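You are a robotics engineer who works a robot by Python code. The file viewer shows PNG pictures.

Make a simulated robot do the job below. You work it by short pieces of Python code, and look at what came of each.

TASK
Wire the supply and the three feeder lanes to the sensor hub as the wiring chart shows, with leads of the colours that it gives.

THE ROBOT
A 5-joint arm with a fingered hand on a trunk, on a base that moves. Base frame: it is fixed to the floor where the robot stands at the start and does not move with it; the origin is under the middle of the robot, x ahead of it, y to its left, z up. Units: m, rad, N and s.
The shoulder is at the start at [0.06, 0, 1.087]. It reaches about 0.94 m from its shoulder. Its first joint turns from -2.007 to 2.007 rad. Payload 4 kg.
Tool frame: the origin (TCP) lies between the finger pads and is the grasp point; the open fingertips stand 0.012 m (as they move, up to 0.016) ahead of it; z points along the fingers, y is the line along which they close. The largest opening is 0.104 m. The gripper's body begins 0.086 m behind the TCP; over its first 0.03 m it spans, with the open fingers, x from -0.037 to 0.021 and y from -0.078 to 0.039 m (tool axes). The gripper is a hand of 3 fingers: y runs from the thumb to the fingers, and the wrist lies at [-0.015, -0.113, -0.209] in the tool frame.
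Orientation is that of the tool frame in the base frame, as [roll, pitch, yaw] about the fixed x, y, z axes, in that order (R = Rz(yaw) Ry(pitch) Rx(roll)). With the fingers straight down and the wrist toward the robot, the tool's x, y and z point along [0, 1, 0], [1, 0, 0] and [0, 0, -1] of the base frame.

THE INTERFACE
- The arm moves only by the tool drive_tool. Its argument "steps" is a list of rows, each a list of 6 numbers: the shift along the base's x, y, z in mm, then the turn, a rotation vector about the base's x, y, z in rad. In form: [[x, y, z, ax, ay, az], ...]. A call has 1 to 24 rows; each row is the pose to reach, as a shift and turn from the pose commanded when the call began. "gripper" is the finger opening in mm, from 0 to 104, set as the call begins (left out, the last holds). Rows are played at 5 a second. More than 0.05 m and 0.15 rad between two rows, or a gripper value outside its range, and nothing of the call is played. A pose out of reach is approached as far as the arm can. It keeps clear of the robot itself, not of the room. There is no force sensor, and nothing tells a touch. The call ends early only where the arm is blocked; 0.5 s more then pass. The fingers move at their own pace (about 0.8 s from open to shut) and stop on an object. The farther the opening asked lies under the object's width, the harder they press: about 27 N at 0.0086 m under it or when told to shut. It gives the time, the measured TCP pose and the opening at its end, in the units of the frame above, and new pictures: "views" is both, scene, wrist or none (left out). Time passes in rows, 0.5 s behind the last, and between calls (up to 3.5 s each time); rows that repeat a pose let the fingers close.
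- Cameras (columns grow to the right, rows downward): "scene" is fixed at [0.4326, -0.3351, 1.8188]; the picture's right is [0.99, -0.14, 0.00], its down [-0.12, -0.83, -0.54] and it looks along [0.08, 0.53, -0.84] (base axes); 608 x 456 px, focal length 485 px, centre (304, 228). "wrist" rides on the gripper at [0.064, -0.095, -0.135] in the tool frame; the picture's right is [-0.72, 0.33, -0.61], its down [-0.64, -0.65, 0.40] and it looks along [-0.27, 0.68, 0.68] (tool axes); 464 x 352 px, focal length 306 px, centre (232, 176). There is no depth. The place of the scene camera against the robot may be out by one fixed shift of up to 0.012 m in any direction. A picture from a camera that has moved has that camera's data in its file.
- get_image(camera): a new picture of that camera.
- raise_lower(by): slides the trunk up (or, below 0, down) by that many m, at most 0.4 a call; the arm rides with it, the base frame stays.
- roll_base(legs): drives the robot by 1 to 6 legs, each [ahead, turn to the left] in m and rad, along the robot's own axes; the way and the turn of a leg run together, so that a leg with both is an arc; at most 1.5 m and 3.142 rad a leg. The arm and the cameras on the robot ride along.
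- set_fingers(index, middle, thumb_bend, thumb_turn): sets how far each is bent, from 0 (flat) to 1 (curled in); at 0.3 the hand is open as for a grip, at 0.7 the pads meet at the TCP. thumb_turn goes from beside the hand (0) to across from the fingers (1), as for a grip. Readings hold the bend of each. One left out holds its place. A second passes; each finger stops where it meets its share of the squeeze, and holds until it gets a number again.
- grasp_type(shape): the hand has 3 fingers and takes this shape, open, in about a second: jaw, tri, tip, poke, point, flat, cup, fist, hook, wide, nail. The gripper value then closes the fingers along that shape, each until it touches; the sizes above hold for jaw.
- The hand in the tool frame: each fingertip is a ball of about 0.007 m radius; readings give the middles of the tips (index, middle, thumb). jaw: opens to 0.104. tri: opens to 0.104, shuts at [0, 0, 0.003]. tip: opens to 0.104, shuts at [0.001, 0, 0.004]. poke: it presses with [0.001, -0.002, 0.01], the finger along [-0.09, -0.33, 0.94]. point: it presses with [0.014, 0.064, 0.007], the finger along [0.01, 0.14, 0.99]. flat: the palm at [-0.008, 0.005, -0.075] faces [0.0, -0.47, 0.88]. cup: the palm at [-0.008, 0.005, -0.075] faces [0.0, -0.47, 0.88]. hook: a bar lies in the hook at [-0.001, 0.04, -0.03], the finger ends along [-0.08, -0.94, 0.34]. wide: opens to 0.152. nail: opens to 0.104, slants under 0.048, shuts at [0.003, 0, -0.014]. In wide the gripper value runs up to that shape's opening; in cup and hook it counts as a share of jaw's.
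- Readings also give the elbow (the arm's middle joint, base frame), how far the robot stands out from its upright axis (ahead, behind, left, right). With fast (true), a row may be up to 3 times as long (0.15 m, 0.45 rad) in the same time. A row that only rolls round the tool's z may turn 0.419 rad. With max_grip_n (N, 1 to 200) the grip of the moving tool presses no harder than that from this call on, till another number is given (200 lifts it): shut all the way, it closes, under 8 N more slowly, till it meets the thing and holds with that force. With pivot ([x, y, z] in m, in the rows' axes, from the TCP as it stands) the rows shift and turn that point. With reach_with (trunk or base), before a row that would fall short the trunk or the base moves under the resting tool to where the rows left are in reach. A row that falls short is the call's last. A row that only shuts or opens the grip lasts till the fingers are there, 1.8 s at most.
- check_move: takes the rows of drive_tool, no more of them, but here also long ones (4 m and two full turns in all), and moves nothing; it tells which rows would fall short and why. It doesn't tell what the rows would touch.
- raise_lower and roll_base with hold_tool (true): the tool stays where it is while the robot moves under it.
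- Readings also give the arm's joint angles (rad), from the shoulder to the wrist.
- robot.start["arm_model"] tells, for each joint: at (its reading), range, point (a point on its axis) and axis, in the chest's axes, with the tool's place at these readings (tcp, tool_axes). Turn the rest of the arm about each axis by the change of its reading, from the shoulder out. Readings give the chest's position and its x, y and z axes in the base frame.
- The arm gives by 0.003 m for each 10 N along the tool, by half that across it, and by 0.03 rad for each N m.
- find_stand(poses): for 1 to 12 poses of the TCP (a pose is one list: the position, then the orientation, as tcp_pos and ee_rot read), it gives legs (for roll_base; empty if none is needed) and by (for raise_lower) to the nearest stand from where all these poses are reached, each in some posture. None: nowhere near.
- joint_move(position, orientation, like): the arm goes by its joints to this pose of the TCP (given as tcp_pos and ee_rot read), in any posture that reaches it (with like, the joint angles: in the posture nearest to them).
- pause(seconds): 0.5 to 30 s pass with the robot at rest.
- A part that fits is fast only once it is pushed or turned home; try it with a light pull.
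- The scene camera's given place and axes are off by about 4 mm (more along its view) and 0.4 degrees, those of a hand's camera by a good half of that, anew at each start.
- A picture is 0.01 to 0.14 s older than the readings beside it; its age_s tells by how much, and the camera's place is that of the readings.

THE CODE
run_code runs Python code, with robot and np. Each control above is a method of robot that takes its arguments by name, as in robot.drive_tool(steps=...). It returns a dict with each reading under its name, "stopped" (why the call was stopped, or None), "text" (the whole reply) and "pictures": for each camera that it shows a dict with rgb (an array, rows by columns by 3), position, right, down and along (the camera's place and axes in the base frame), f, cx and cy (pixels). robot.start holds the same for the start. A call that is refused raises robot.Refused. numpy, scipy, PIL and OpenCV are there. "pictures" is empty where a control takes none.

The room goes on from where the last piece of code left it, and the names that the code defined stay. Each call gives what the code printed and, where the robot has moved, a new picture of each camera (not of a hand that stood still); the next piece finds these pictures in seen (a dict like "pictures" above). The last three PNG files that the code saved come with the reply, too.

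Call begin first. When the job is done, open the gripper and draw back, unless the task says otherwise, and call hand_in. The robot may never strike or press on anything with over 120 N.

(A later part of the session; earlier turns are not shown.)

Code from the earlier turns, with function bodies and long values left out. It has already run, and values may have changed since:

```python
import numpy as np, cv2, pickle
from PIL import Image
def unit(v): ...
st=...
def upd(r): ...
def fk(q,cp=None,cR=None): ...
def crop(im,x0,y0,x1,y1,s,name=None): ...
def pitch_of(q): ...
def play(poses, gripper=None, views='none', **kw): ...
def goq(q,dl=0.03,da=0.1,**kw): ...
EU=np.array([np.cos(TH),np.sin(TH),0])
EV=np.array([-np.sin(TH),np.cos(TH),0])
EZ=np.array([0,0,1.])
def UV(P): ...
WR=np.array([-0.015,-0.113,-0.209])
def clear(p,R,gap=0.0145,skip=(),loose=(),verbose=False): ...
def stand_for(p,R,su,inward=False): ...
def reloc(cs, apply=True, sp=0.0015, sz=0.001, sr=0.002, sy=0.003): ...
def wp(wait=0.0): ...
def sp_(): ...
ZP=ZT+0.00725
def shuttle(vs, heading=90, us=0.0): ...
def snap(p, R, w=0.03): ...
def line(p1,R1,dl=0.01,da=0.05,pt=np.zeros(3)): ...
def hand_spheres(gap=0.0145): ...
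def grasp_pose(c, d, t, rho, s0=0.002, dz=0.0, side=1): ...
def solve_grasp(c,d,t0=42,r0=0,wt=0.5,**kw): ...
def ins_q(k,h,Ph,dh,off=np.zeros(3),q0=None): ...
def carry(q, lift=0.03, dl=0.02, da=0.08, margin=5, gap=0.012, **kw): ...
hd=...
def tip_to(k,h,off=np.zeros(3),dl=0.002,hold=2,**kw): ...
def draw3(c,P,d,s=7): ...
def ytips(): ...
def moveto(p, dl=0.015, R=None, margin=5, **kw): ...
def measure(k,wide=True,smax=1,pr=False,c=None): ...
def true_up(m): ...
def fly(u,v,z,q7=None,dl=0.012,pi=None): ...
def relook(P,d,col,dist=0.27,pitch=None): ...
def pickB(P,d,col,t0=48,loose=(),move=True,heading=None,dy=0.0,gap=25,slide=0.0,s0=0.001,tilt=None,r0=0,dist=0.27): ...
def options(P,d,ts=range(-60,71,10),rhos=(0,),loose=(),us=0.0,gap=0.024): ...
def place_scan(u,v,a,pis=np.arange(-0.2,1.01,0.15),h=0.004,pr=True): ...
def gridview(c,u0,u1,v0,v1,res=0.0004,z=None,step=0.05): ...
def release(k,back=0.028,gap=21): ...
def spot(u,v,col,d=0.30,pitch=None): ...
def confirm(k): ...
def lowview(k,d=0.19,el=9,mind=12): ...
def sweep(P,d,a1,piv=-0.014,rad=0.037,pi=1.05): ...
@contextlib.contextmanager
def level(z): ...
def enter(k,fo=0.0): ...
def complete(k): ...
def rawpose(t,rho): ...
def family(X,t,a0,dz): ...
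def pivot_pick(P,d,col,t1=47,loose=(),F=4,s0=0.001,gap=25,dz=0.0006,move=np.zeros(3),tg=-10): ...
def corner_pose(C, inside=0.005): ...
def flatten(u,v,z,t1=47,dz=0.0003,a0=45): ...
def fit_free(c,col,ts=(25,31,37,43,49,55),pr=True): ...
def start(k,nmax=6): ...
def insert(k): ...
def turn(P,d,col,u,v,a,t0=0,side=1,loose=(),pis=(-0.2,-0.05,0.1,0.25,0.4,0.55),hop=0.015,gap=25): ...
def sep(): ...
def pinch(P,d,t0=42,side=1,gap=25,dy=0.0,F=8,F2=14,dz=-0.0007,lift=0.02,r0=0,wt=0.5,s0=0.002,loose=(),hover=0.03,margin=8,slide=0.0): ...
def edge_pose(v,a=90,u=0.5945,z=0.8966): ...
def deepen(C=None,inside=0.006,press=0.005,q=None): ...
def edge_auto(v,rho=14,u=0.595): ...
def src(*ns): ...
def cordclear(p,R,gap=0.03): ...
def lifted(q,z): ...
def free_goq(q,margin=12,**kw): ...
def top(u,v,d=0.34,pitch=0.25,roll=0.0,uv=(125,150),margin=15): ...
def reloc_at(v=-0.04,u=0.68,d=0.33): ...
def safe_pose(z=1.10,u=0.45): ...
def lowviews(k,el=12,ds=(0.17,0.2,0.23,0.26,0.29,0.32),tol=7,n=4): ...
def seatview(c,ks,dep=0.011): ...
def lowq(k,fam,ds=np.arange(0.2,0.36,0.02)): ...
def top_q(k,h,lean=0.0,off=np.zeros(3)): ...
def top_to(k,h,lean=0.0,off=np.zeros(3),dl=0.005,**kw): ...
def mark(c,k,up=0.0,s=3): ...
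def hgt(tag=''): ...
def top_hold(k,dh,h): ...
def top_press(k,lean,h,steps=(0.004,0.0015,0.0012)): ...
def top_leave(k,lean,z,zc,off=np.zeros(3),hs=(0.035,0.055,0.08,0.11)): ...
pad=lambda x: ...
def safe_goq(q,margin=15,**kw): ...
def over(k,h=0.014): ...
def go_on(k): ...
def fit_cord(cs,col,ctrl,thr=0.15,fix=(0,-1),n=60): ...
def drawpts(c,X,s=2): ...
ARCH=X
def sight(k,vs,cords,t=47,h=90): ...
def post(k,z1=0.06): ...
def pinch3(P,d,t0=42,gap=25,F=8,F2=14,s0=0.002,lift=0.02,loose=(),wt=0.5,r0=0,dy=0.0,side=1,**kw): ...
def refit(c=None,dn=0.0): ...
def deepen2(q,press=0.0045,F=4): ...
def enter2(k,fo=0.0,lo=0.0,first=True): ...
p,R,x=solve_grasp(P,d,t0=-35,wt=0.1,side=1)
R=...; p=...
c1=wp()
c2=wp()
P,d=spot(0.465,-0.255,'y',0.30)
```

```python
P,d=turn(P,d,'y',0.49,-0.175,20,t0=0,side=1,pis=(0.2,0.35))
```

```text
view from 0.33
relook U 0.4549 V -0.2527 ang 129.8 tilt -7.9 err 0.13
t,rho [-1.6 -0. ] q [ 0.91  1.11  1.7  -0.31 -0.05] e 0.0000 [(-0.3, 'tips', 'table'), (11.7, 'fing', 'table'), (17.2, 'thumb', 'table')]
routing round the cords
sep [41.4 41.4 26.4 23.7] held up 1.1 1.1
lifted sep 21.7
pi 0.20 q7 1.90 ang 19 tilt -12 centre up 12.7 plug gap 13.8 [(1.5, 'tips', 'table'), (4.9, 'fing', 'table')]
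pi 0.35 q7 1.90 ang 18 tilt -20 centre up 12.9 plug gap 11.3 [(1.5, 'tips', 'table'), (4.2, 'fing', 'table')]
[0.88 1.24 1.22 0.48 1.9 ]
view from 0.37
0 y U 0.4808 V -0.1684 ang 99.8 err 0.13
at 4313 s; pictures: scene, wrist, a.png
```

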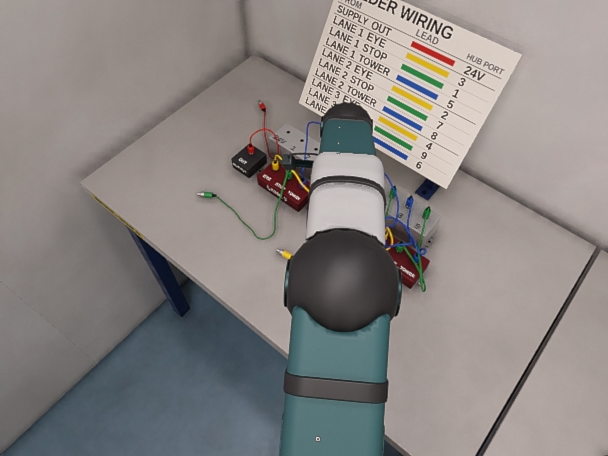

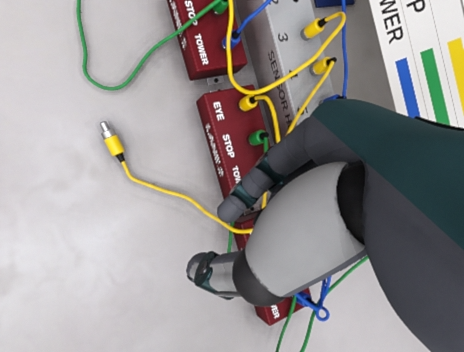

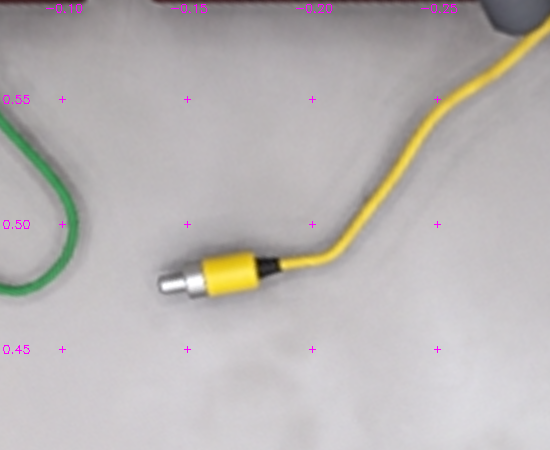

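```python
d=unit(d*[1,1,0]);options(P,d,ts=(36,39,42,45,48))
for t in (42,45,48):
    p,R=grasp_pose(P,d,t,0);vs,r=stand_for(p,R,0.0);w=UV(p+R@WR);print(t,'r %.0f vs %.3f'%(r,vs),'wrist',np.round(w,3),'horiz %.3f'%np.hypot(w[0],w[1]-vs),'dist %.3f'%np.linalg.norm(w-[0,vs,1.286]))
```

```text
side 1 t 36 rho 0 r 48 vs -0.757 [ 0.73  1.45  1.05 -0.22  0.88] [(9.6, 'fing', 'table'), (13.2, 'thumb', 'table')]
side 1 t 39 rho 0 r 50 vs -0.797 [ 0.7   1.55  0.84 -0.15  0.93] [(9.3, 'fing', 'table'), (12.6, 'thumb', 'table')]
side 1 t 42 rho 0 r 51 vs -0.836 [ 0.67  1.72  0.51 -0.02  0.98] [(8.9, 'fing', 'table'), (11.9, 'thumb', 'table')]
42 r 51 vs -0.834 wrist [ 0.396 -0.337  1.015] horiz 0.635 dist 0.690
45 r 53 vs -0.872 wrist [ 0.397 -0.345  1.007] horiz 0.660 dist 0.717
48 r 54 vs -0.909 wrist [ 0.398 -0.352  0.998] horiz 0.685 dist 0.743
at 4313 s; pictures: none, as the robot has not moved
```

```python
p,R,x=solve_grasp(P,d,t0=28,wt=0.1,side=1);hd.dt=R.T@d;print(x)
for pi in (0.3,0.5,0.7):
    try:
        qq=place_scan(0.522,-0.165,15,pis=(pi,),h=0.0015)
    except Exception as e: print(pi,'none')
hd.dt=None
P,d=turn(P,d,'y',0.522,-0.165,15,t0=28,side=1,pis=(0.5,0.7))
```

```text
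[26.2357  0.0103]
pi 0.30 q7 2.30 ang 16 tilt 5 centre up 14.2 plug gap 12.7 [(1.5, 'tips', 'table'), (2.9, 'fing', 'table')]
pi 0.50 q7 2.30 ang 16 tilt -5 centre up 16.7 plug gap 18.6 [(1.5, 'mid', 'table'), (2.4, 'fing', 'table')]
pi 0.70 q7 2.30 ang 15 tilt -16 centre up 24.2 plug gap 23.9 [(1.5, 'mid', 'table'), (7.4, 'fing', 'table')]
view from 0.37
relook U 0.4811 V -0.1671 ang 101.2 tilt -6.7 err 0.12
t,rho [24.8  0. ] q [ 0.87  1.23  1.5  -0.35  0.66] e 0.0000 [(-0.3, 'tips', 'table'), (11.0, 'fing', 'table'), (15.5, 'thumb', 'table')]
routing round the cords
sep [38.9 40.9 39.7 23.4] held up 3.6 1.5
lifted sep 24.3
pi 0.50 q7 2.30 ang 15 tilt -6 centre up 16.7 plug gap 18.9 [(1.5, 'mid', 'table'), (2.4, 'fing', 'table')]
pi 0.70 q7 2.30 ang 14 tilt -17 centre up 24.2 plug gap 23.7 [(1.5, 'mid', 'table'), (7.4, 'fing', 'table')]
[0.88 1.23 1.38 0.03 2.3 ]
view from 0.37
0 y U 0.5076 V -0.1600 ang 75.9 err 0.11
at 4344 s; pictures: scene, wrist, a.png
```

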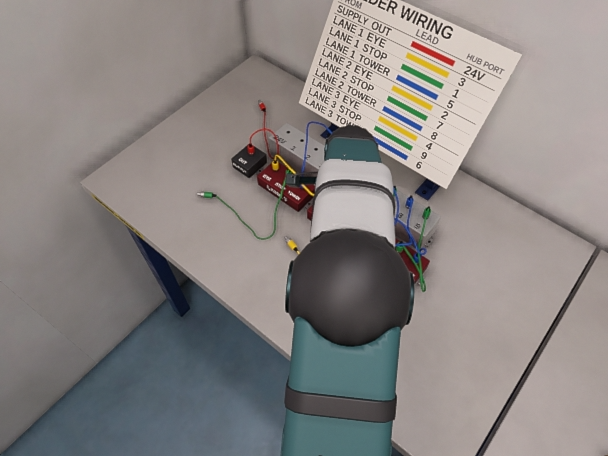

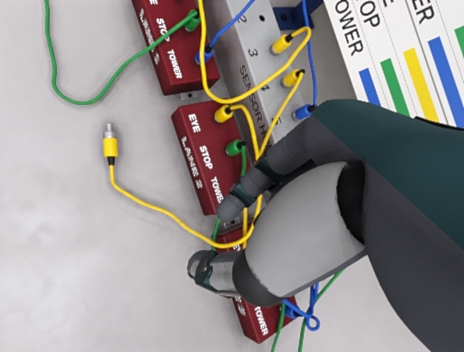

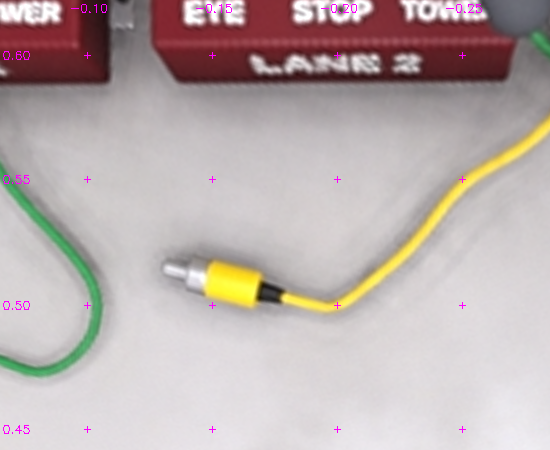

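```python
hd.dz0=-0.0010;hd.rv=0.0
pickB(P,d,'y',t0=48,s0=0.0005)
```

```text
r 31 stand -0.505
shoulder [ 0.0016 -0.5026  1.286 ] heading 89.9
reloc holes [['H0', 'H1', 'H2']] shift UV [-0.2938 -1.1211  0.1578] rot [ 0.0498 -0.0147  0.089 ] cost 0.7
view from 0.37
relook U 0.5065 V -0.1568 ang 76.3 tilt -2.2 err 0.13
routing round the cords
two views [-0.2 -1.1  2.5] ang 76.6 tilt -3.7 err 0.18
t,rho [46.9  0.3] q [ 1.03  1.28  1.74 -0.88  1.05] e 0.0000 [(-0.6, 'tips', 'table'), (8.5, 'fing', 'table'), (10.8, 'thumb', 'table')]
sep [40.5 40.5 40.2 25.5] held up 2.2 1.5
lifted sep 24.4
in hand [47.3 -2.1  0.  -2.3  0.4] sc 27 prior t 46.9 y 0.3
at 4369 s; pictures: scene, wrist, a.png
```

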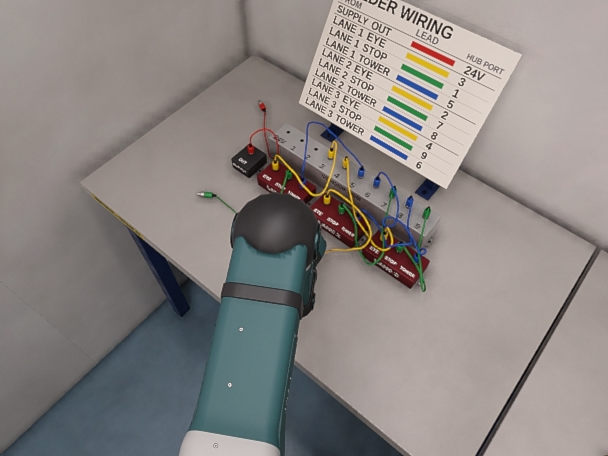

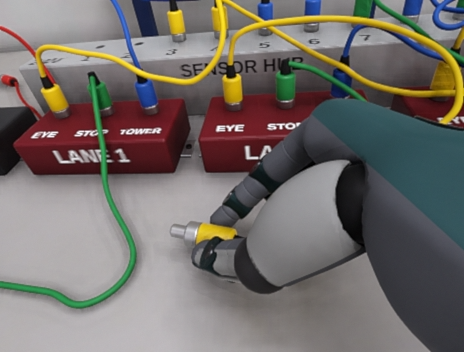

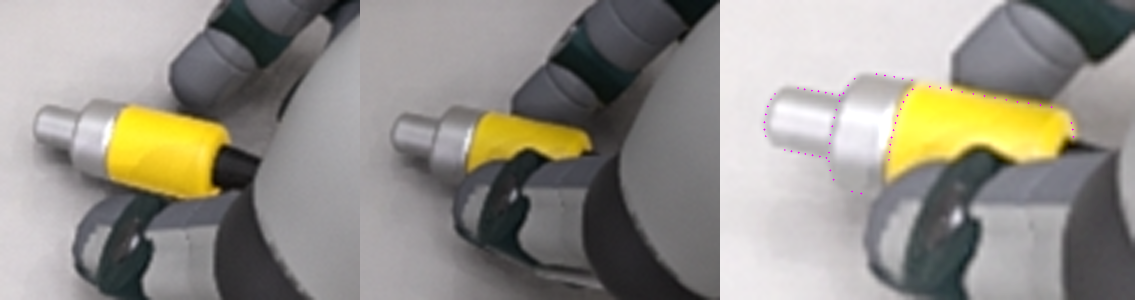

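```python
cP=wp()
fly(0.49,-0.18,0.95,pi=1.0);fly(0.47,-0.30,0.99,pi=1.0,dl=0.015)
shuttle(-0.20,90);print(UV(st.Cp),sep())
fly(0.50,-0.08,1.02,pi=1.0,dl=0.015);c=wp(0.5);reloc([c]);cS=sp_()
X=fit_cord([cP,c,cS],'y',[(0.634,0.003,0.934),(0.632,-0.01,0.958),(0.62,-0.05,0.955),(0.612,-0.10,0.95),(0.62,-0.14,0.96),(0.67,-0.14,0.985),(0.715,-0.11,1.0),(0.7295,-0.092,0.963)],thr=0.3)
print(np.round(UV(X[::5]),3));Y1C=X
qc=corner_pose(np.array([0.5915,-0.1075,0.8966]),0.006);p,R=fk(qc)
print({n:round(float((np.linalg.norm((p+S[:,:3]@R.T)[:,None]-X[None],axis=2)-S[:,3:4]).min()*1e3)) for n,S in hand_spheres(0.015).items()})
Image.fromarray(np.hstack([drawpts(cP,X)[:500,:650],drawpts(c,X)[100:600,:650],drawpts(cS,X,4)[450:950,1000:1500]])).save('a.png')
```

```text
shoulder [ 0.0017 -0.2035  1.286 ] heading 89.8
[ 0.4726 -0.0016  0.9899] 24.3
reloc holes [['H0', 'H1', 'H2']] shift UV [-0.7108  1.019   0.1191] rot [-0.1619 -0.1441  2.2967] cost 1.0
[[ 0.634  0.003  0.934]
 [ 0.631 -0.002  0.952]
 [ 0.629 -0.023  0.958]
 [ 0.628 -0.059  0.951]
 [ 0.622 -0.078  0.943]
 [ 0.612 -0.09   0.945]
 [ 0.605 -0.124  0.965]
 [ 0.622 -0.155  0.98 ]
 [ 0.665 -0.158  0.977]
 [ 0.702 -0.139  0.983]
 [ 0.72  -0.113  0.994]
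 [ 0.727 -0.098  0.983]]
dir 54 rho -0.1 tips from corner (mm) [[12.6, -2.6, 9.2], [-5.8, 13.2, 10.0]] [(3.6, 'tips', 'L1'), (12.3, 'fing', 'L2'), (15.2, 'mid', 'L2')]
{'tips': 38, 'fing': 17, 'mid': 38, 'thumb': 42, 'palm': 22, 'wrist': 95, 'cam': 129}
at 4377 s; pictures: scene, wrist, a.png
```

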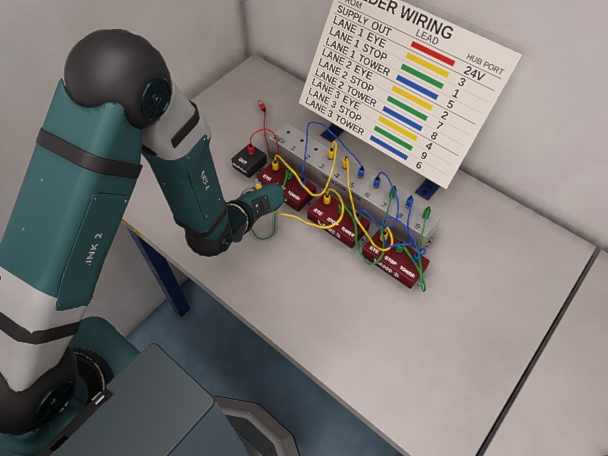

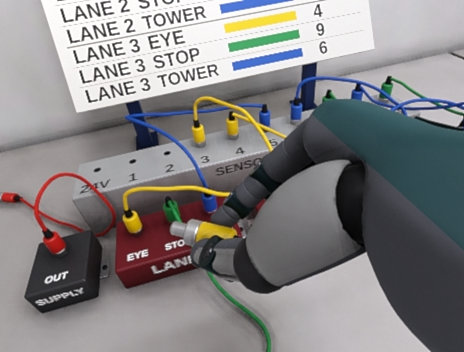

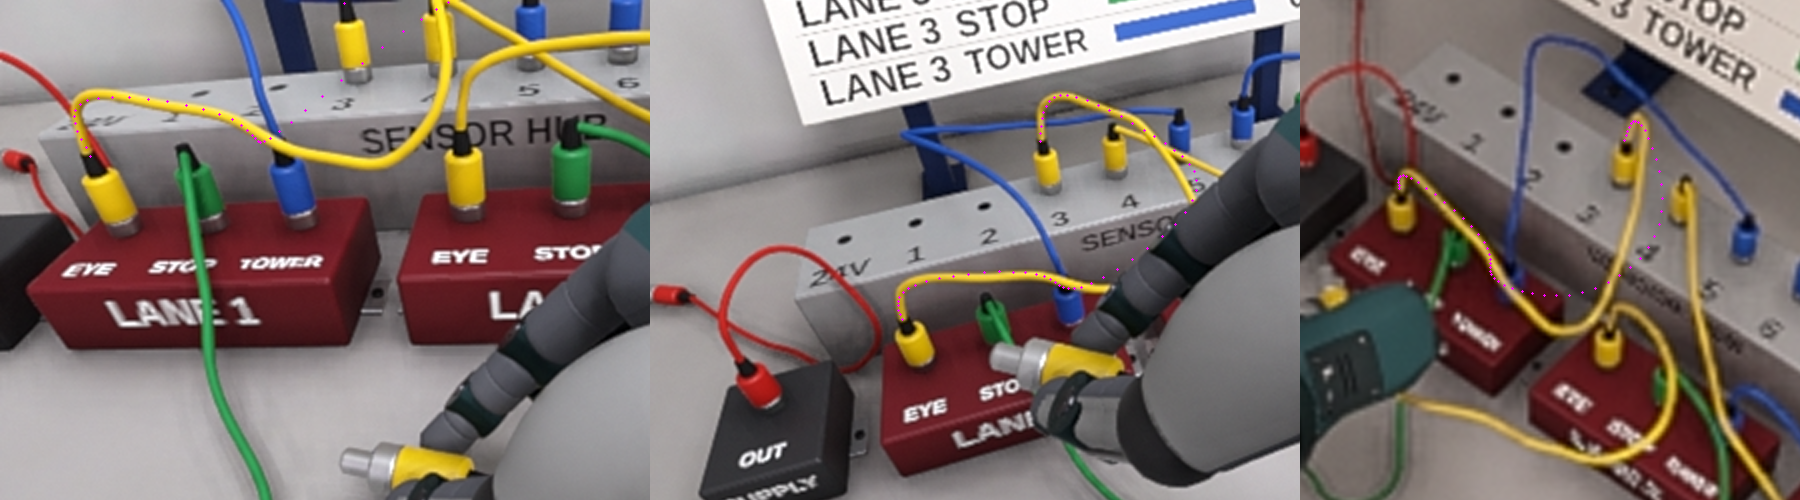

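```python
fly(0.51,-0.13,0.97,q7=qc[4],pi=pitch_of(qc));fly(0.54,-0.13,0.925,q7=qc[4],pi=pitch_of(qc))
carry(snap(p+0.012*EZ,R)[0],lift=0.0,dl=0.008,margin=3);play(line(p+0.003*EZ,R,dl=0.004));deepen2(qc,press=0.0048)
if hd.x[1]<-0.9:
    qc=corner_pose(np.array([0.5915,-0.1078,0.8966]),0.006);deepen2(qc,press=0.004)
fly(0.53,-0.13,0.925,pi=pitch_of(qc),dl=0.008);print(sep())
```

```text
touch -0.26376006573980426
eased sep 24.5
held 2.3371326469765474 23.7
in hand [47.4 -1.   0.5 -6.2  0.3] sc 35 [ 0.0112 -0.0132] sep 24.4
dir 58 rho -0.1 tips from corner (mm) [[13.2, -2.1, 7.7], [-7.1, 11.6, 7.9]] [(2.9, 'tips', 'L1'), (11.2, 'fing', 'L2'), (14.1, 'mid', 'L2')]
touch -0.3374477291790967
eased sep 24.4
held 2.063316598853615 24.9
in hand [47.4 -1.3  0.4 -7.9  0.4] sc 35 [ 0.0114 -0.0127] sep 24.1
24.1
at 4403 s; pictures: scene, wrist, a.png
```

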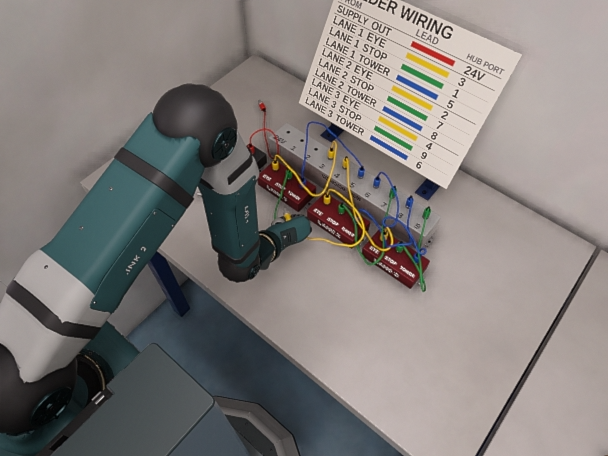

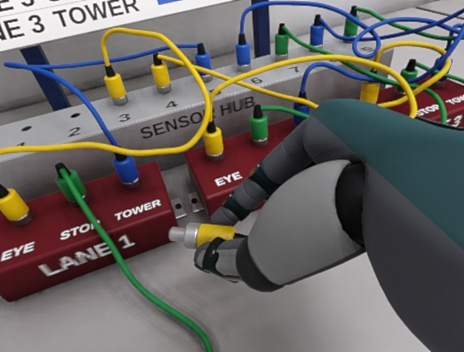

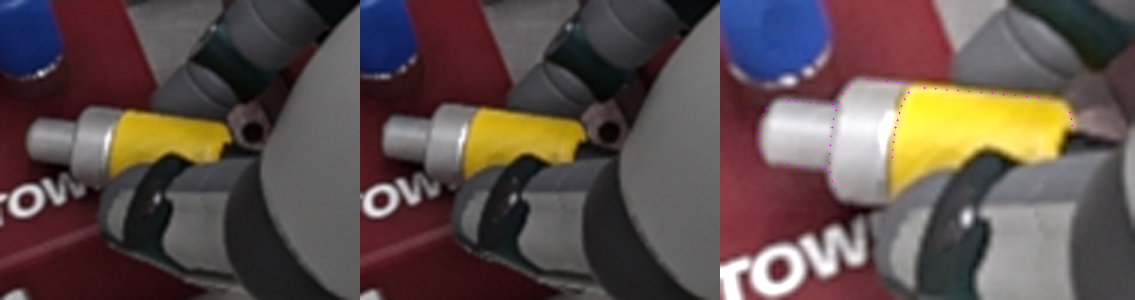

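```python
q=ins_q('H2',0.05,hd.P,hd.d);pi=pitch_of(q);print(np.round(q,2),pi)
fly(0.51,-0.14,1.0,pi=1.0);fly(0.54,-0.16,1.09,q7=0.4,pi=1.0);fly(0.63,-0.14,1.10,q7=q[4],pi=pi);s1=sp_()
fly(0.70,-0.03,1.07,q7=q[4],pi=pi);c=wp(0.5);s2=sp_();print(sep())
X=fit_cord([cP,c,s2],'b',[tuple(UV(ARCH[i])) for i in np.linspace(0,59,8).astype(int)]);print(np.round(UV(X[::5]),3))
Image.fromarray(np.hstack([crop(s1['rgb'],240,90,400,250,3),crop(s2['rgb'],240,90,400,250,3),drawpts(c,X)[100:580,:650]])).save('a.png')
```

```text
[ 1.33  1.06  1.44 -0.41 -0.89] 1.0472307460776276
24.1
[[ 0.634 -0.083  0.934]
 [ 0.653 -0.071  0.943]
 [ 0.66  -0.068  0.955]
 [ 0.66  -0.07   0.967]
 [ 0.684 -0.054  0.973]
 [ 0.728 -0.03   0.969]
 [ 0.765 -0.025  0.955]
 [ 0.779 -0.036  0.944]
 [ 0.77  -0.052  0.947]
 [ 0.759 -0.053  0.954]
 [ 0.752 -0.059  0.961]
 [ 0.741 -0.114  0.962]]
at 4415 s; pictures: scene, wrist, a.png
```

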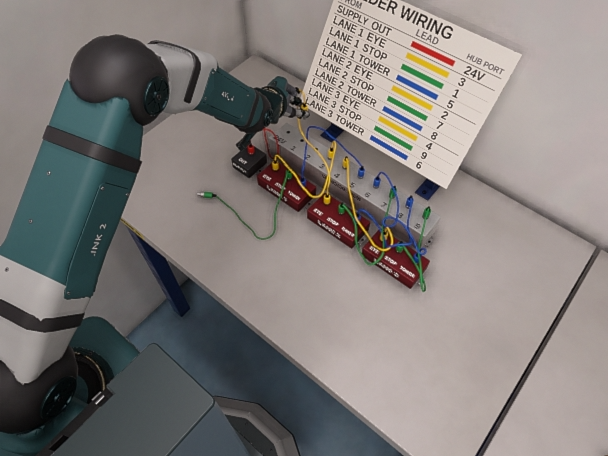

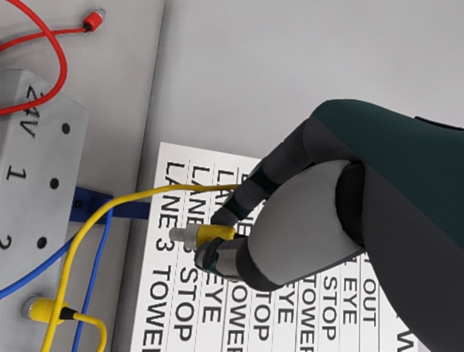

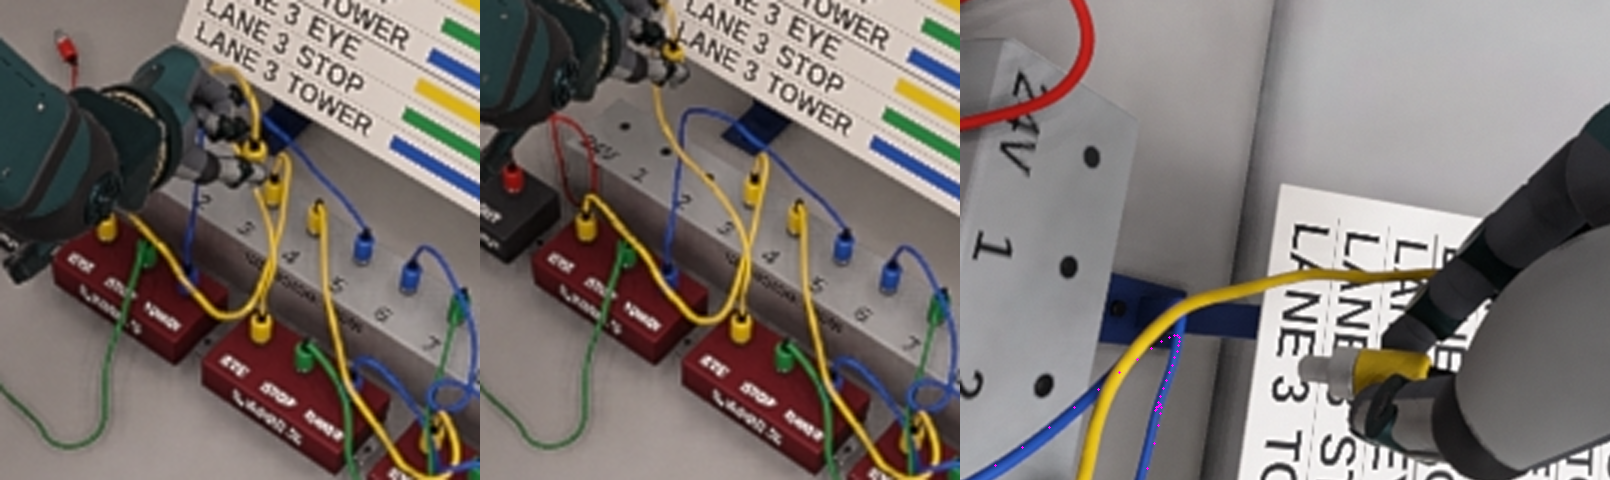

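```python
fly(0.665,0.03,1.085,q7=q[4],pi=pi);c1=wp();s1=sp_()
fly(0.655,0.075,1.09,q7=q[4],pi=pi,dl=0.008);c2=wp();s2=sp_();print(sep())
Image.fromarray(np.hstack([c1['rgb'],c2['rgb'],cv2.resize(crop(s2['rgb'],200,60,380,240,2),(352,352))])).save('a.png')
```

```text
24.1
at 4418 s; pictures: scene, wrist, a.png
```

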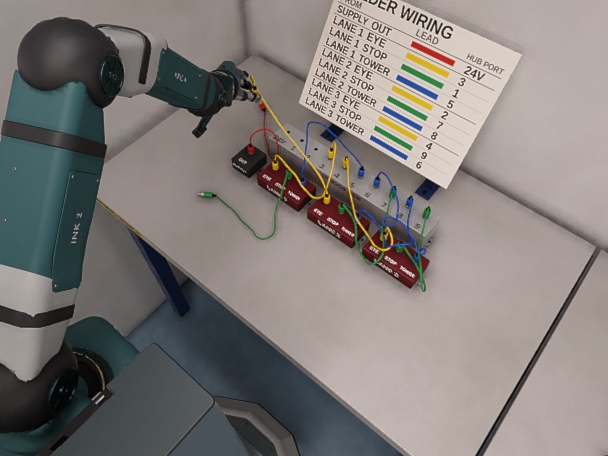

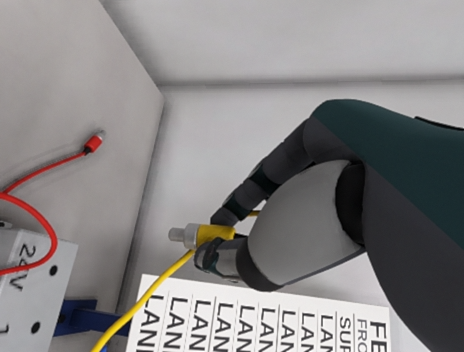

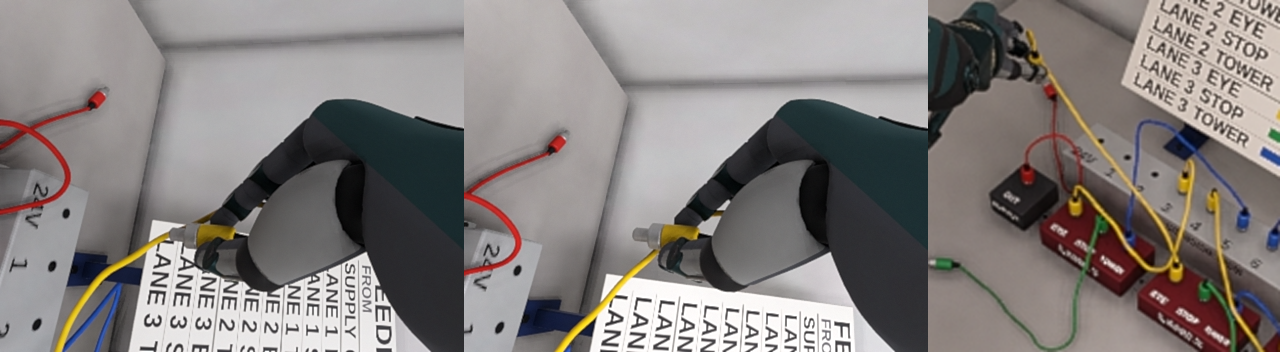

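```python
fly(0.69,0.04,1.05,q7=q[4],pi=pi,dl=0.01);c1=wp()
fly(0.715,0.005,1.0,q7=q[4],pi=pi,dl=0.008);c2=wp();s2=sp_();print(sep())
Image.fromarray(np.hstack([c1['rgb'],c2['rgb'],cv2.resize(crop(s2['rgb'],240,80,380,220,3),(352,352))])).save('a.png')
```

```text
24.1
at 4423 s; pictures: scene, wrist, a.png
```

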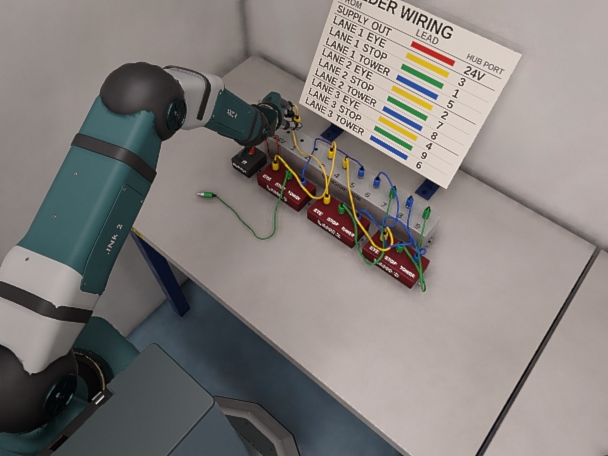

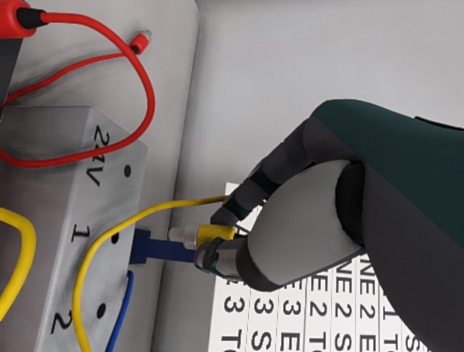

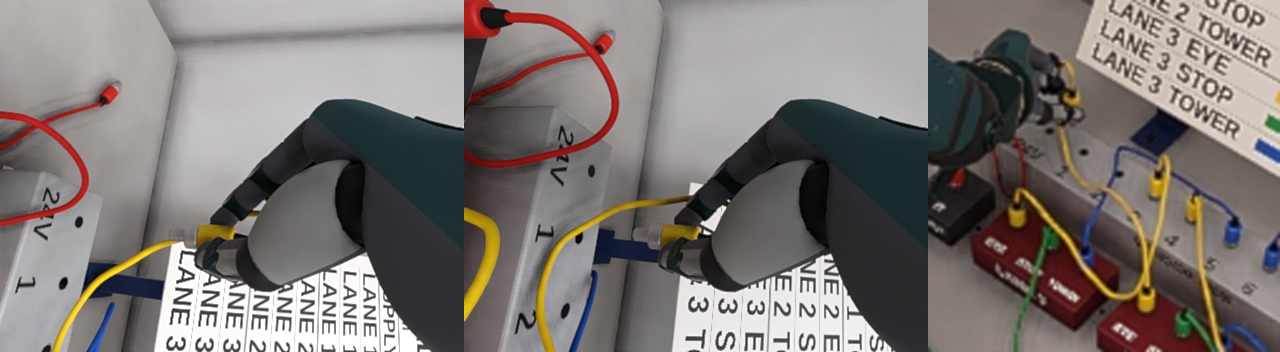

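```python
fly(0.722,-0.025,0.985,q7=q[4],pi=pi,dl=0.006);m=over('H2');s=sp_();Image.fromarray(crop(s['rgb'],250,90,390,220,6)).save('b.png')
```

```text
holes [('H0', [0.6, -0.0]), ('H1', [0.6, -0.4]), ('H2', [0.5, -0.8])] dUV [-0.6 -0.4  0. ] rot [-0.8 -0.   1.4]
x [46.4 -1.6  0.2 -8.4  0.3] sc 25 nh 3| fwd -1.0 left -0.6 up 13.77 | lean -1.2 0.1 | held 0.0
sep 24.1 -0.24999999999999953
at 4425 s; pictures: scene, wrist, a.png, b.png
```

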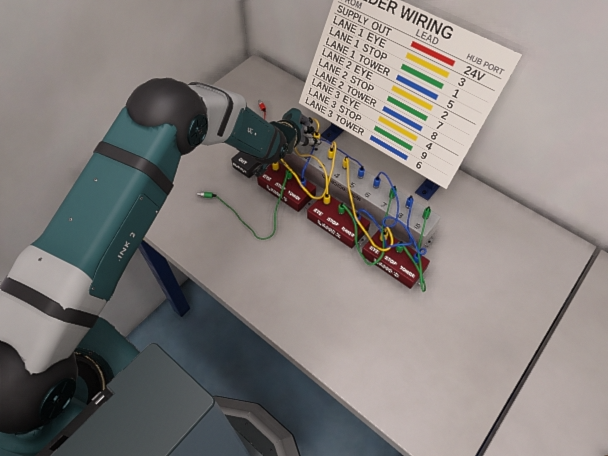

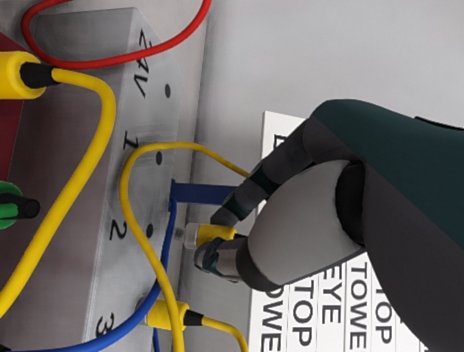

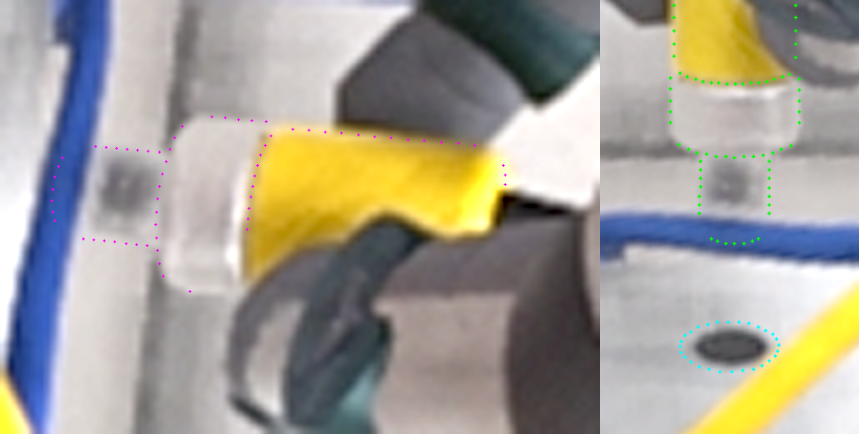

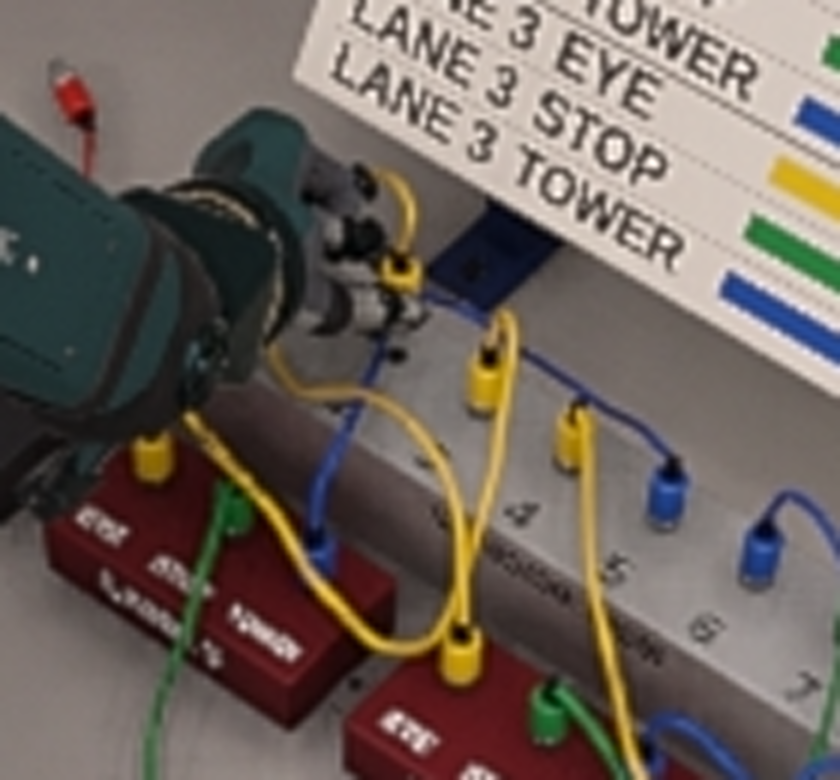

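```python
tip_to('H2',0.035,dl=0.006);tip_to('H2',0.035,off=0.036*EV-0.008*EU,dl=0.008);c0=wp()
tip_to('H2',0.007,off=0.036*EV-0.008*EU,dl=0.005);c1=wp()
tip_to('H2',0.007,off=0.0*EV,dl=0.004);c2=wp();s=sp_()
Image.fromarray(np.hstack([crop(x['rgb'],80,120,290,352,2) for x in (c0,c1,c2)]+[cv2.resize(crop(s['rgb'],250,90,390,220,4),(500,464))])).save('a.png');print(sep())
```

```text
24.3
at 4432 s; pictures: scene, wrist, a.png
```

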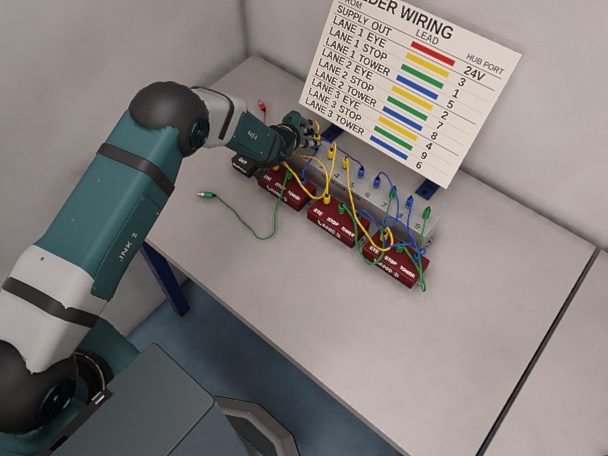

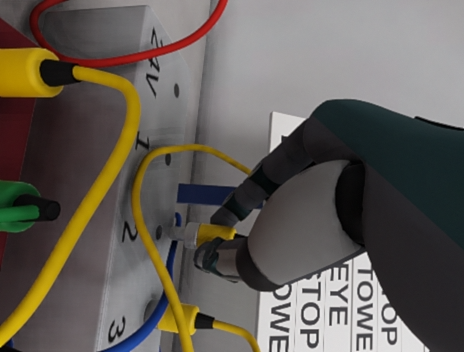

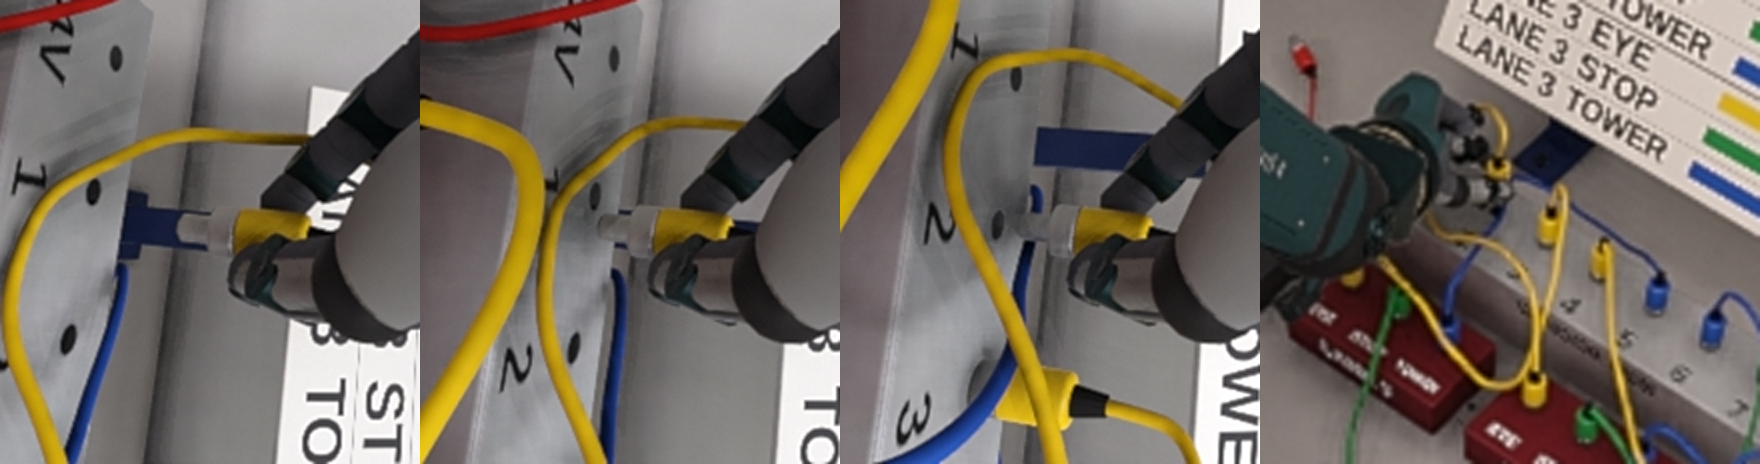

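```python
hd.pm[0]=hd.x[0];hd.pm[3]=-6;m=measure('H2',pr=True);print(ytips())
Image.fromarray(np.hstack([cv2.resize(draw3(m['c'],hd.P,hd.d),(600,434)),cv2.resize(m['im'],(int(m['im'].shape[1]*434/m['im'].shape[0]),434))])).save('b.png')
if hd.sc>15 and m['c']['nh']>=2: m=enter2('H2')
```

```text
holes [('H0', [-0.1, -0.5]), ('H2', [0.1, -0.6])] dUV [-0.  -0.3  0. ] rot [ 0.5  0.4 -0.4]
x [45.7 -1.6  0.3 -8.   0.4] sc 27 nh 2| fwd 0.4 left 0.5 up 7.15 | lean -0.4 0.8 | held 0.0
-0.34999999999999976
x [44.8 -1.6  0.1 -8.   0.2] sc 28 nh 2| fwd -1.4 left 0.1 up 3.99 | lean -0.7 0.8 | held 0.3
x [45.6 -1.7  0.1 -7.3  0.3] sc 31 nh 1| fwd 1.5 left 0.4 up 2.23 | lean 0.4 0.7 | held 0.3
x [46.2 -1.9  0.2 -6.9  0.4] sc 29 nh 1| fwd 0.5 left 0.4 up 1.24 | lean 1.1 0.6 | held -0.4
x [45.6 -1.8  0.  -6.9  0.4] sc 30 nh 1| fwd -0.1 left 0.2 up 1.75 | lean 0.6 1.0 | held -0.1
x [45.4 -1.7  0.1 -7.1  0.3] sc 26 nh 21| fwd -0.4 left 0.2 up 1.73 | lean 0.3 0.9 | held 0.8
x [45.4 -1.8  0.1 -7.2  0.3] sc 25 nh 21| fwd 0.2 left 0.2 up 0.20 | lean 0.2 0.9 | held 0.2
x [45.9 -1.8  0.4 -6.8  0.3] sc 25 nh 21| fwd 0.2 left 0.1 up -0.42 | lean 0.9 0.8 | held 0.2
x [46.2 -1.9  0.5 -6.5  0.4] sc 25 nh 21| fwd 0.7 left 0.2 up -0.96 | lean 1.3 0.9 | held 0.4
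x [45.7 -1.9  0.4 -6.   0.3] sc 24 nh 21| fwd 0.5 left 0.6 up -1.06 | lean 1.3 1.5 | held 1.2
x [ 46.    2.4   0.1 -13.7   0.9] sc 22 nh 21| fwd -3.8 left 0.5 up -2.15 | lean -3.1 -5.0 | held 1.2
true up -2.98 load 0.8 gap 0.0026
at 4440 s; pictures: scene, wrist, b.png, a.png
```

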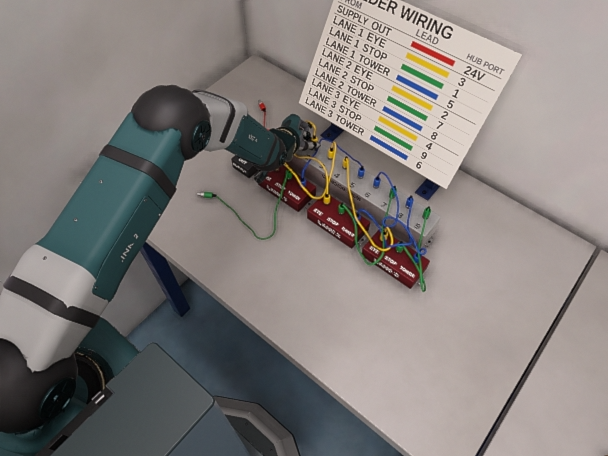

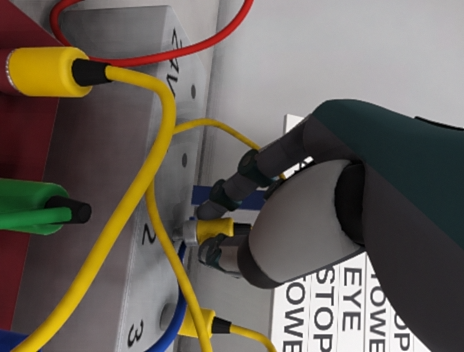

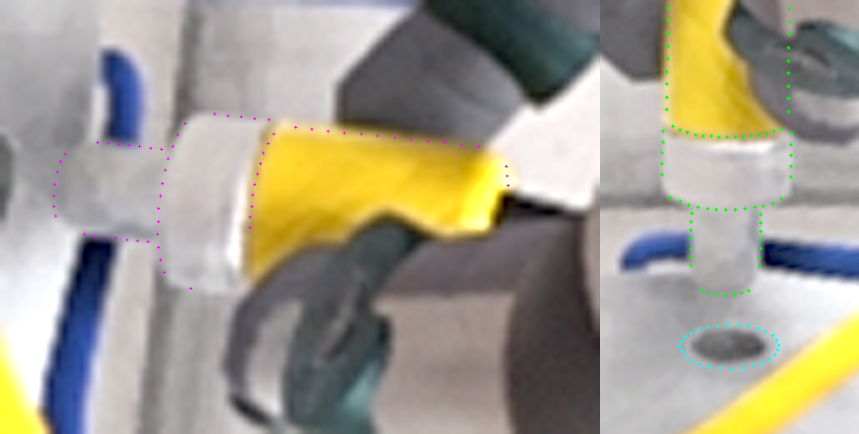

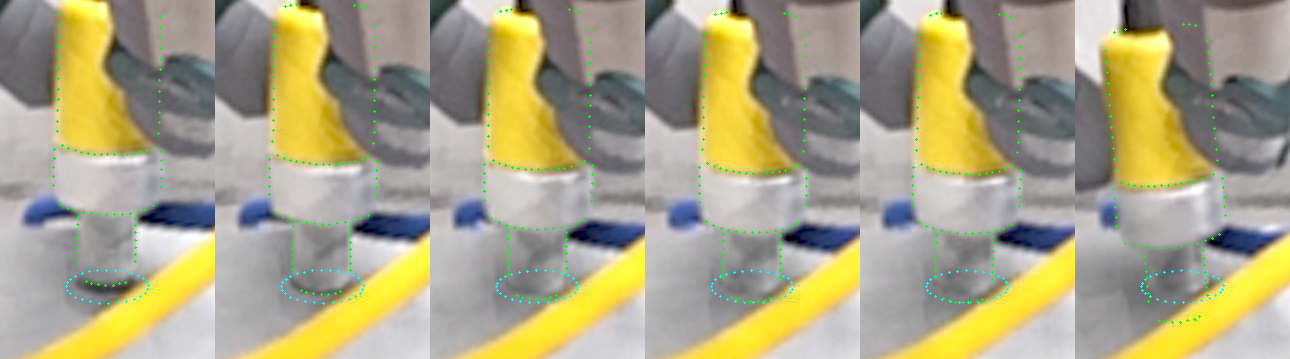

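```python
print(st.r['bend'],st.tips.tolist(),sep(),st.err)
hd.ps=[4,5,5,10,2.5];hd.pm[3]=-10;m=measure('H2',True,0.021);print(true_up(m),st.tips.tolist())
Image.fromarray(np.hstack([cv2.resize(draw3(m['c'],hd.P,hd.d),(830,600)),crop(m['c']['rgb'],150,140,300,290,4)])).save('a.png')
```

```text
[0.65, 1.0, 0.68, 1.0] [[0.0066, 0.0098, 0.0048], [-0.0081, -0.002, -0.0592], [-0.0011, -0.0109, 0.0032]] 20.7 [ 0.3375 -0.4511  1.031   0.7595  2.231  -0.6441]
x [45.2 -2.5  2.5 -5.1  0.5] sc 23 nh 21| fwd 0.7 left 0.5 up -1.52 | lean 1.0 2.5 | held -0.4
-0.0014081843881551157 [[0.0066, 0.0098, 0.0048], [-0.0081, -0.002, -0.0592], [-0.0011, -0.0109, 0.0032]]
at 4441 s; pictures: a.png
```

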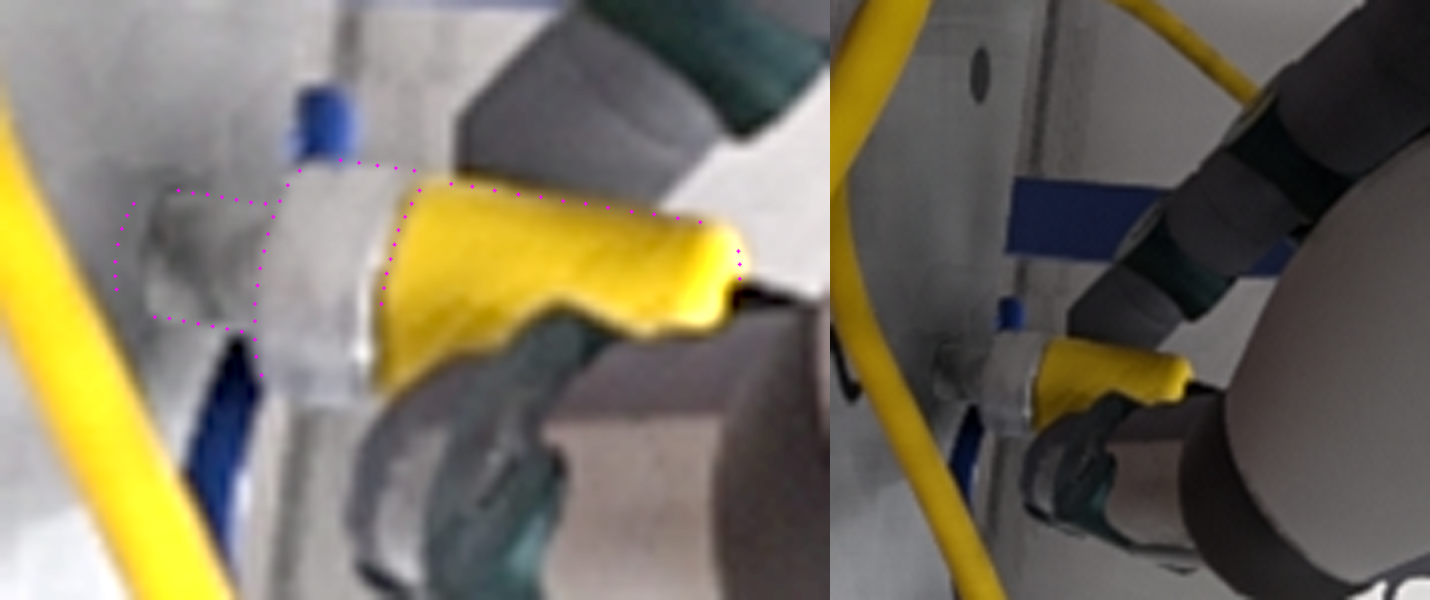

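```python
ims=[]
for i in range(3):
    upd(robot.pause(seconds=0.5));c=wp();ims.append(crop(c['rgb'],150,140,300,290,3));print(st.r['bend'],st.tips[[0,2]].tolist(),round(sep(),1),np.round(st.p-st.Cp,4))
hd.ps=[2,4,4,8,0.8];hd.pm[0]=45.5;hd.pm[3]=-6;hd.pm[4]=0.4;m=measure('H2',True,0.021);print(true_up(m),hd.bias[2]-hd.b0)
Image.fromarray(np.hstack(ims)).save('a.png')
```

```text
[0.64, 1.0, 0.69, 1.0] [[0.0007, 0.0106, 0.0054], [-0.0031, -0.0138, 0.0033]] 24.4 [-0.0005  0.0002 -0.0019]
[0.64, 1.0, 0.69, 1.0] [[0.0007, 0.0106, 0.0054], [-0.0031, -0.0138, 0.0033]] 24.4 [-0.0005  0.0003 -0.0019]
[0.64, 1.0, 0.69, 1.0] [[0.0007, 0.0106, 0.0054], [-0.0031, -0.0138, 0.0033]] 24.4 [-0.0006  0.0003 -0.0019]
x [44.7 -2.7  2.4 -4.8  0.2] sc 24 nh 21| fwd 0.3 left 0.1 up -1.08 | lean 0.8 2.8 | held 0.2
-0.001066394234765494 -0.00017832075941276448
at 4442 s; pictures: scene, wrist, a.png
```

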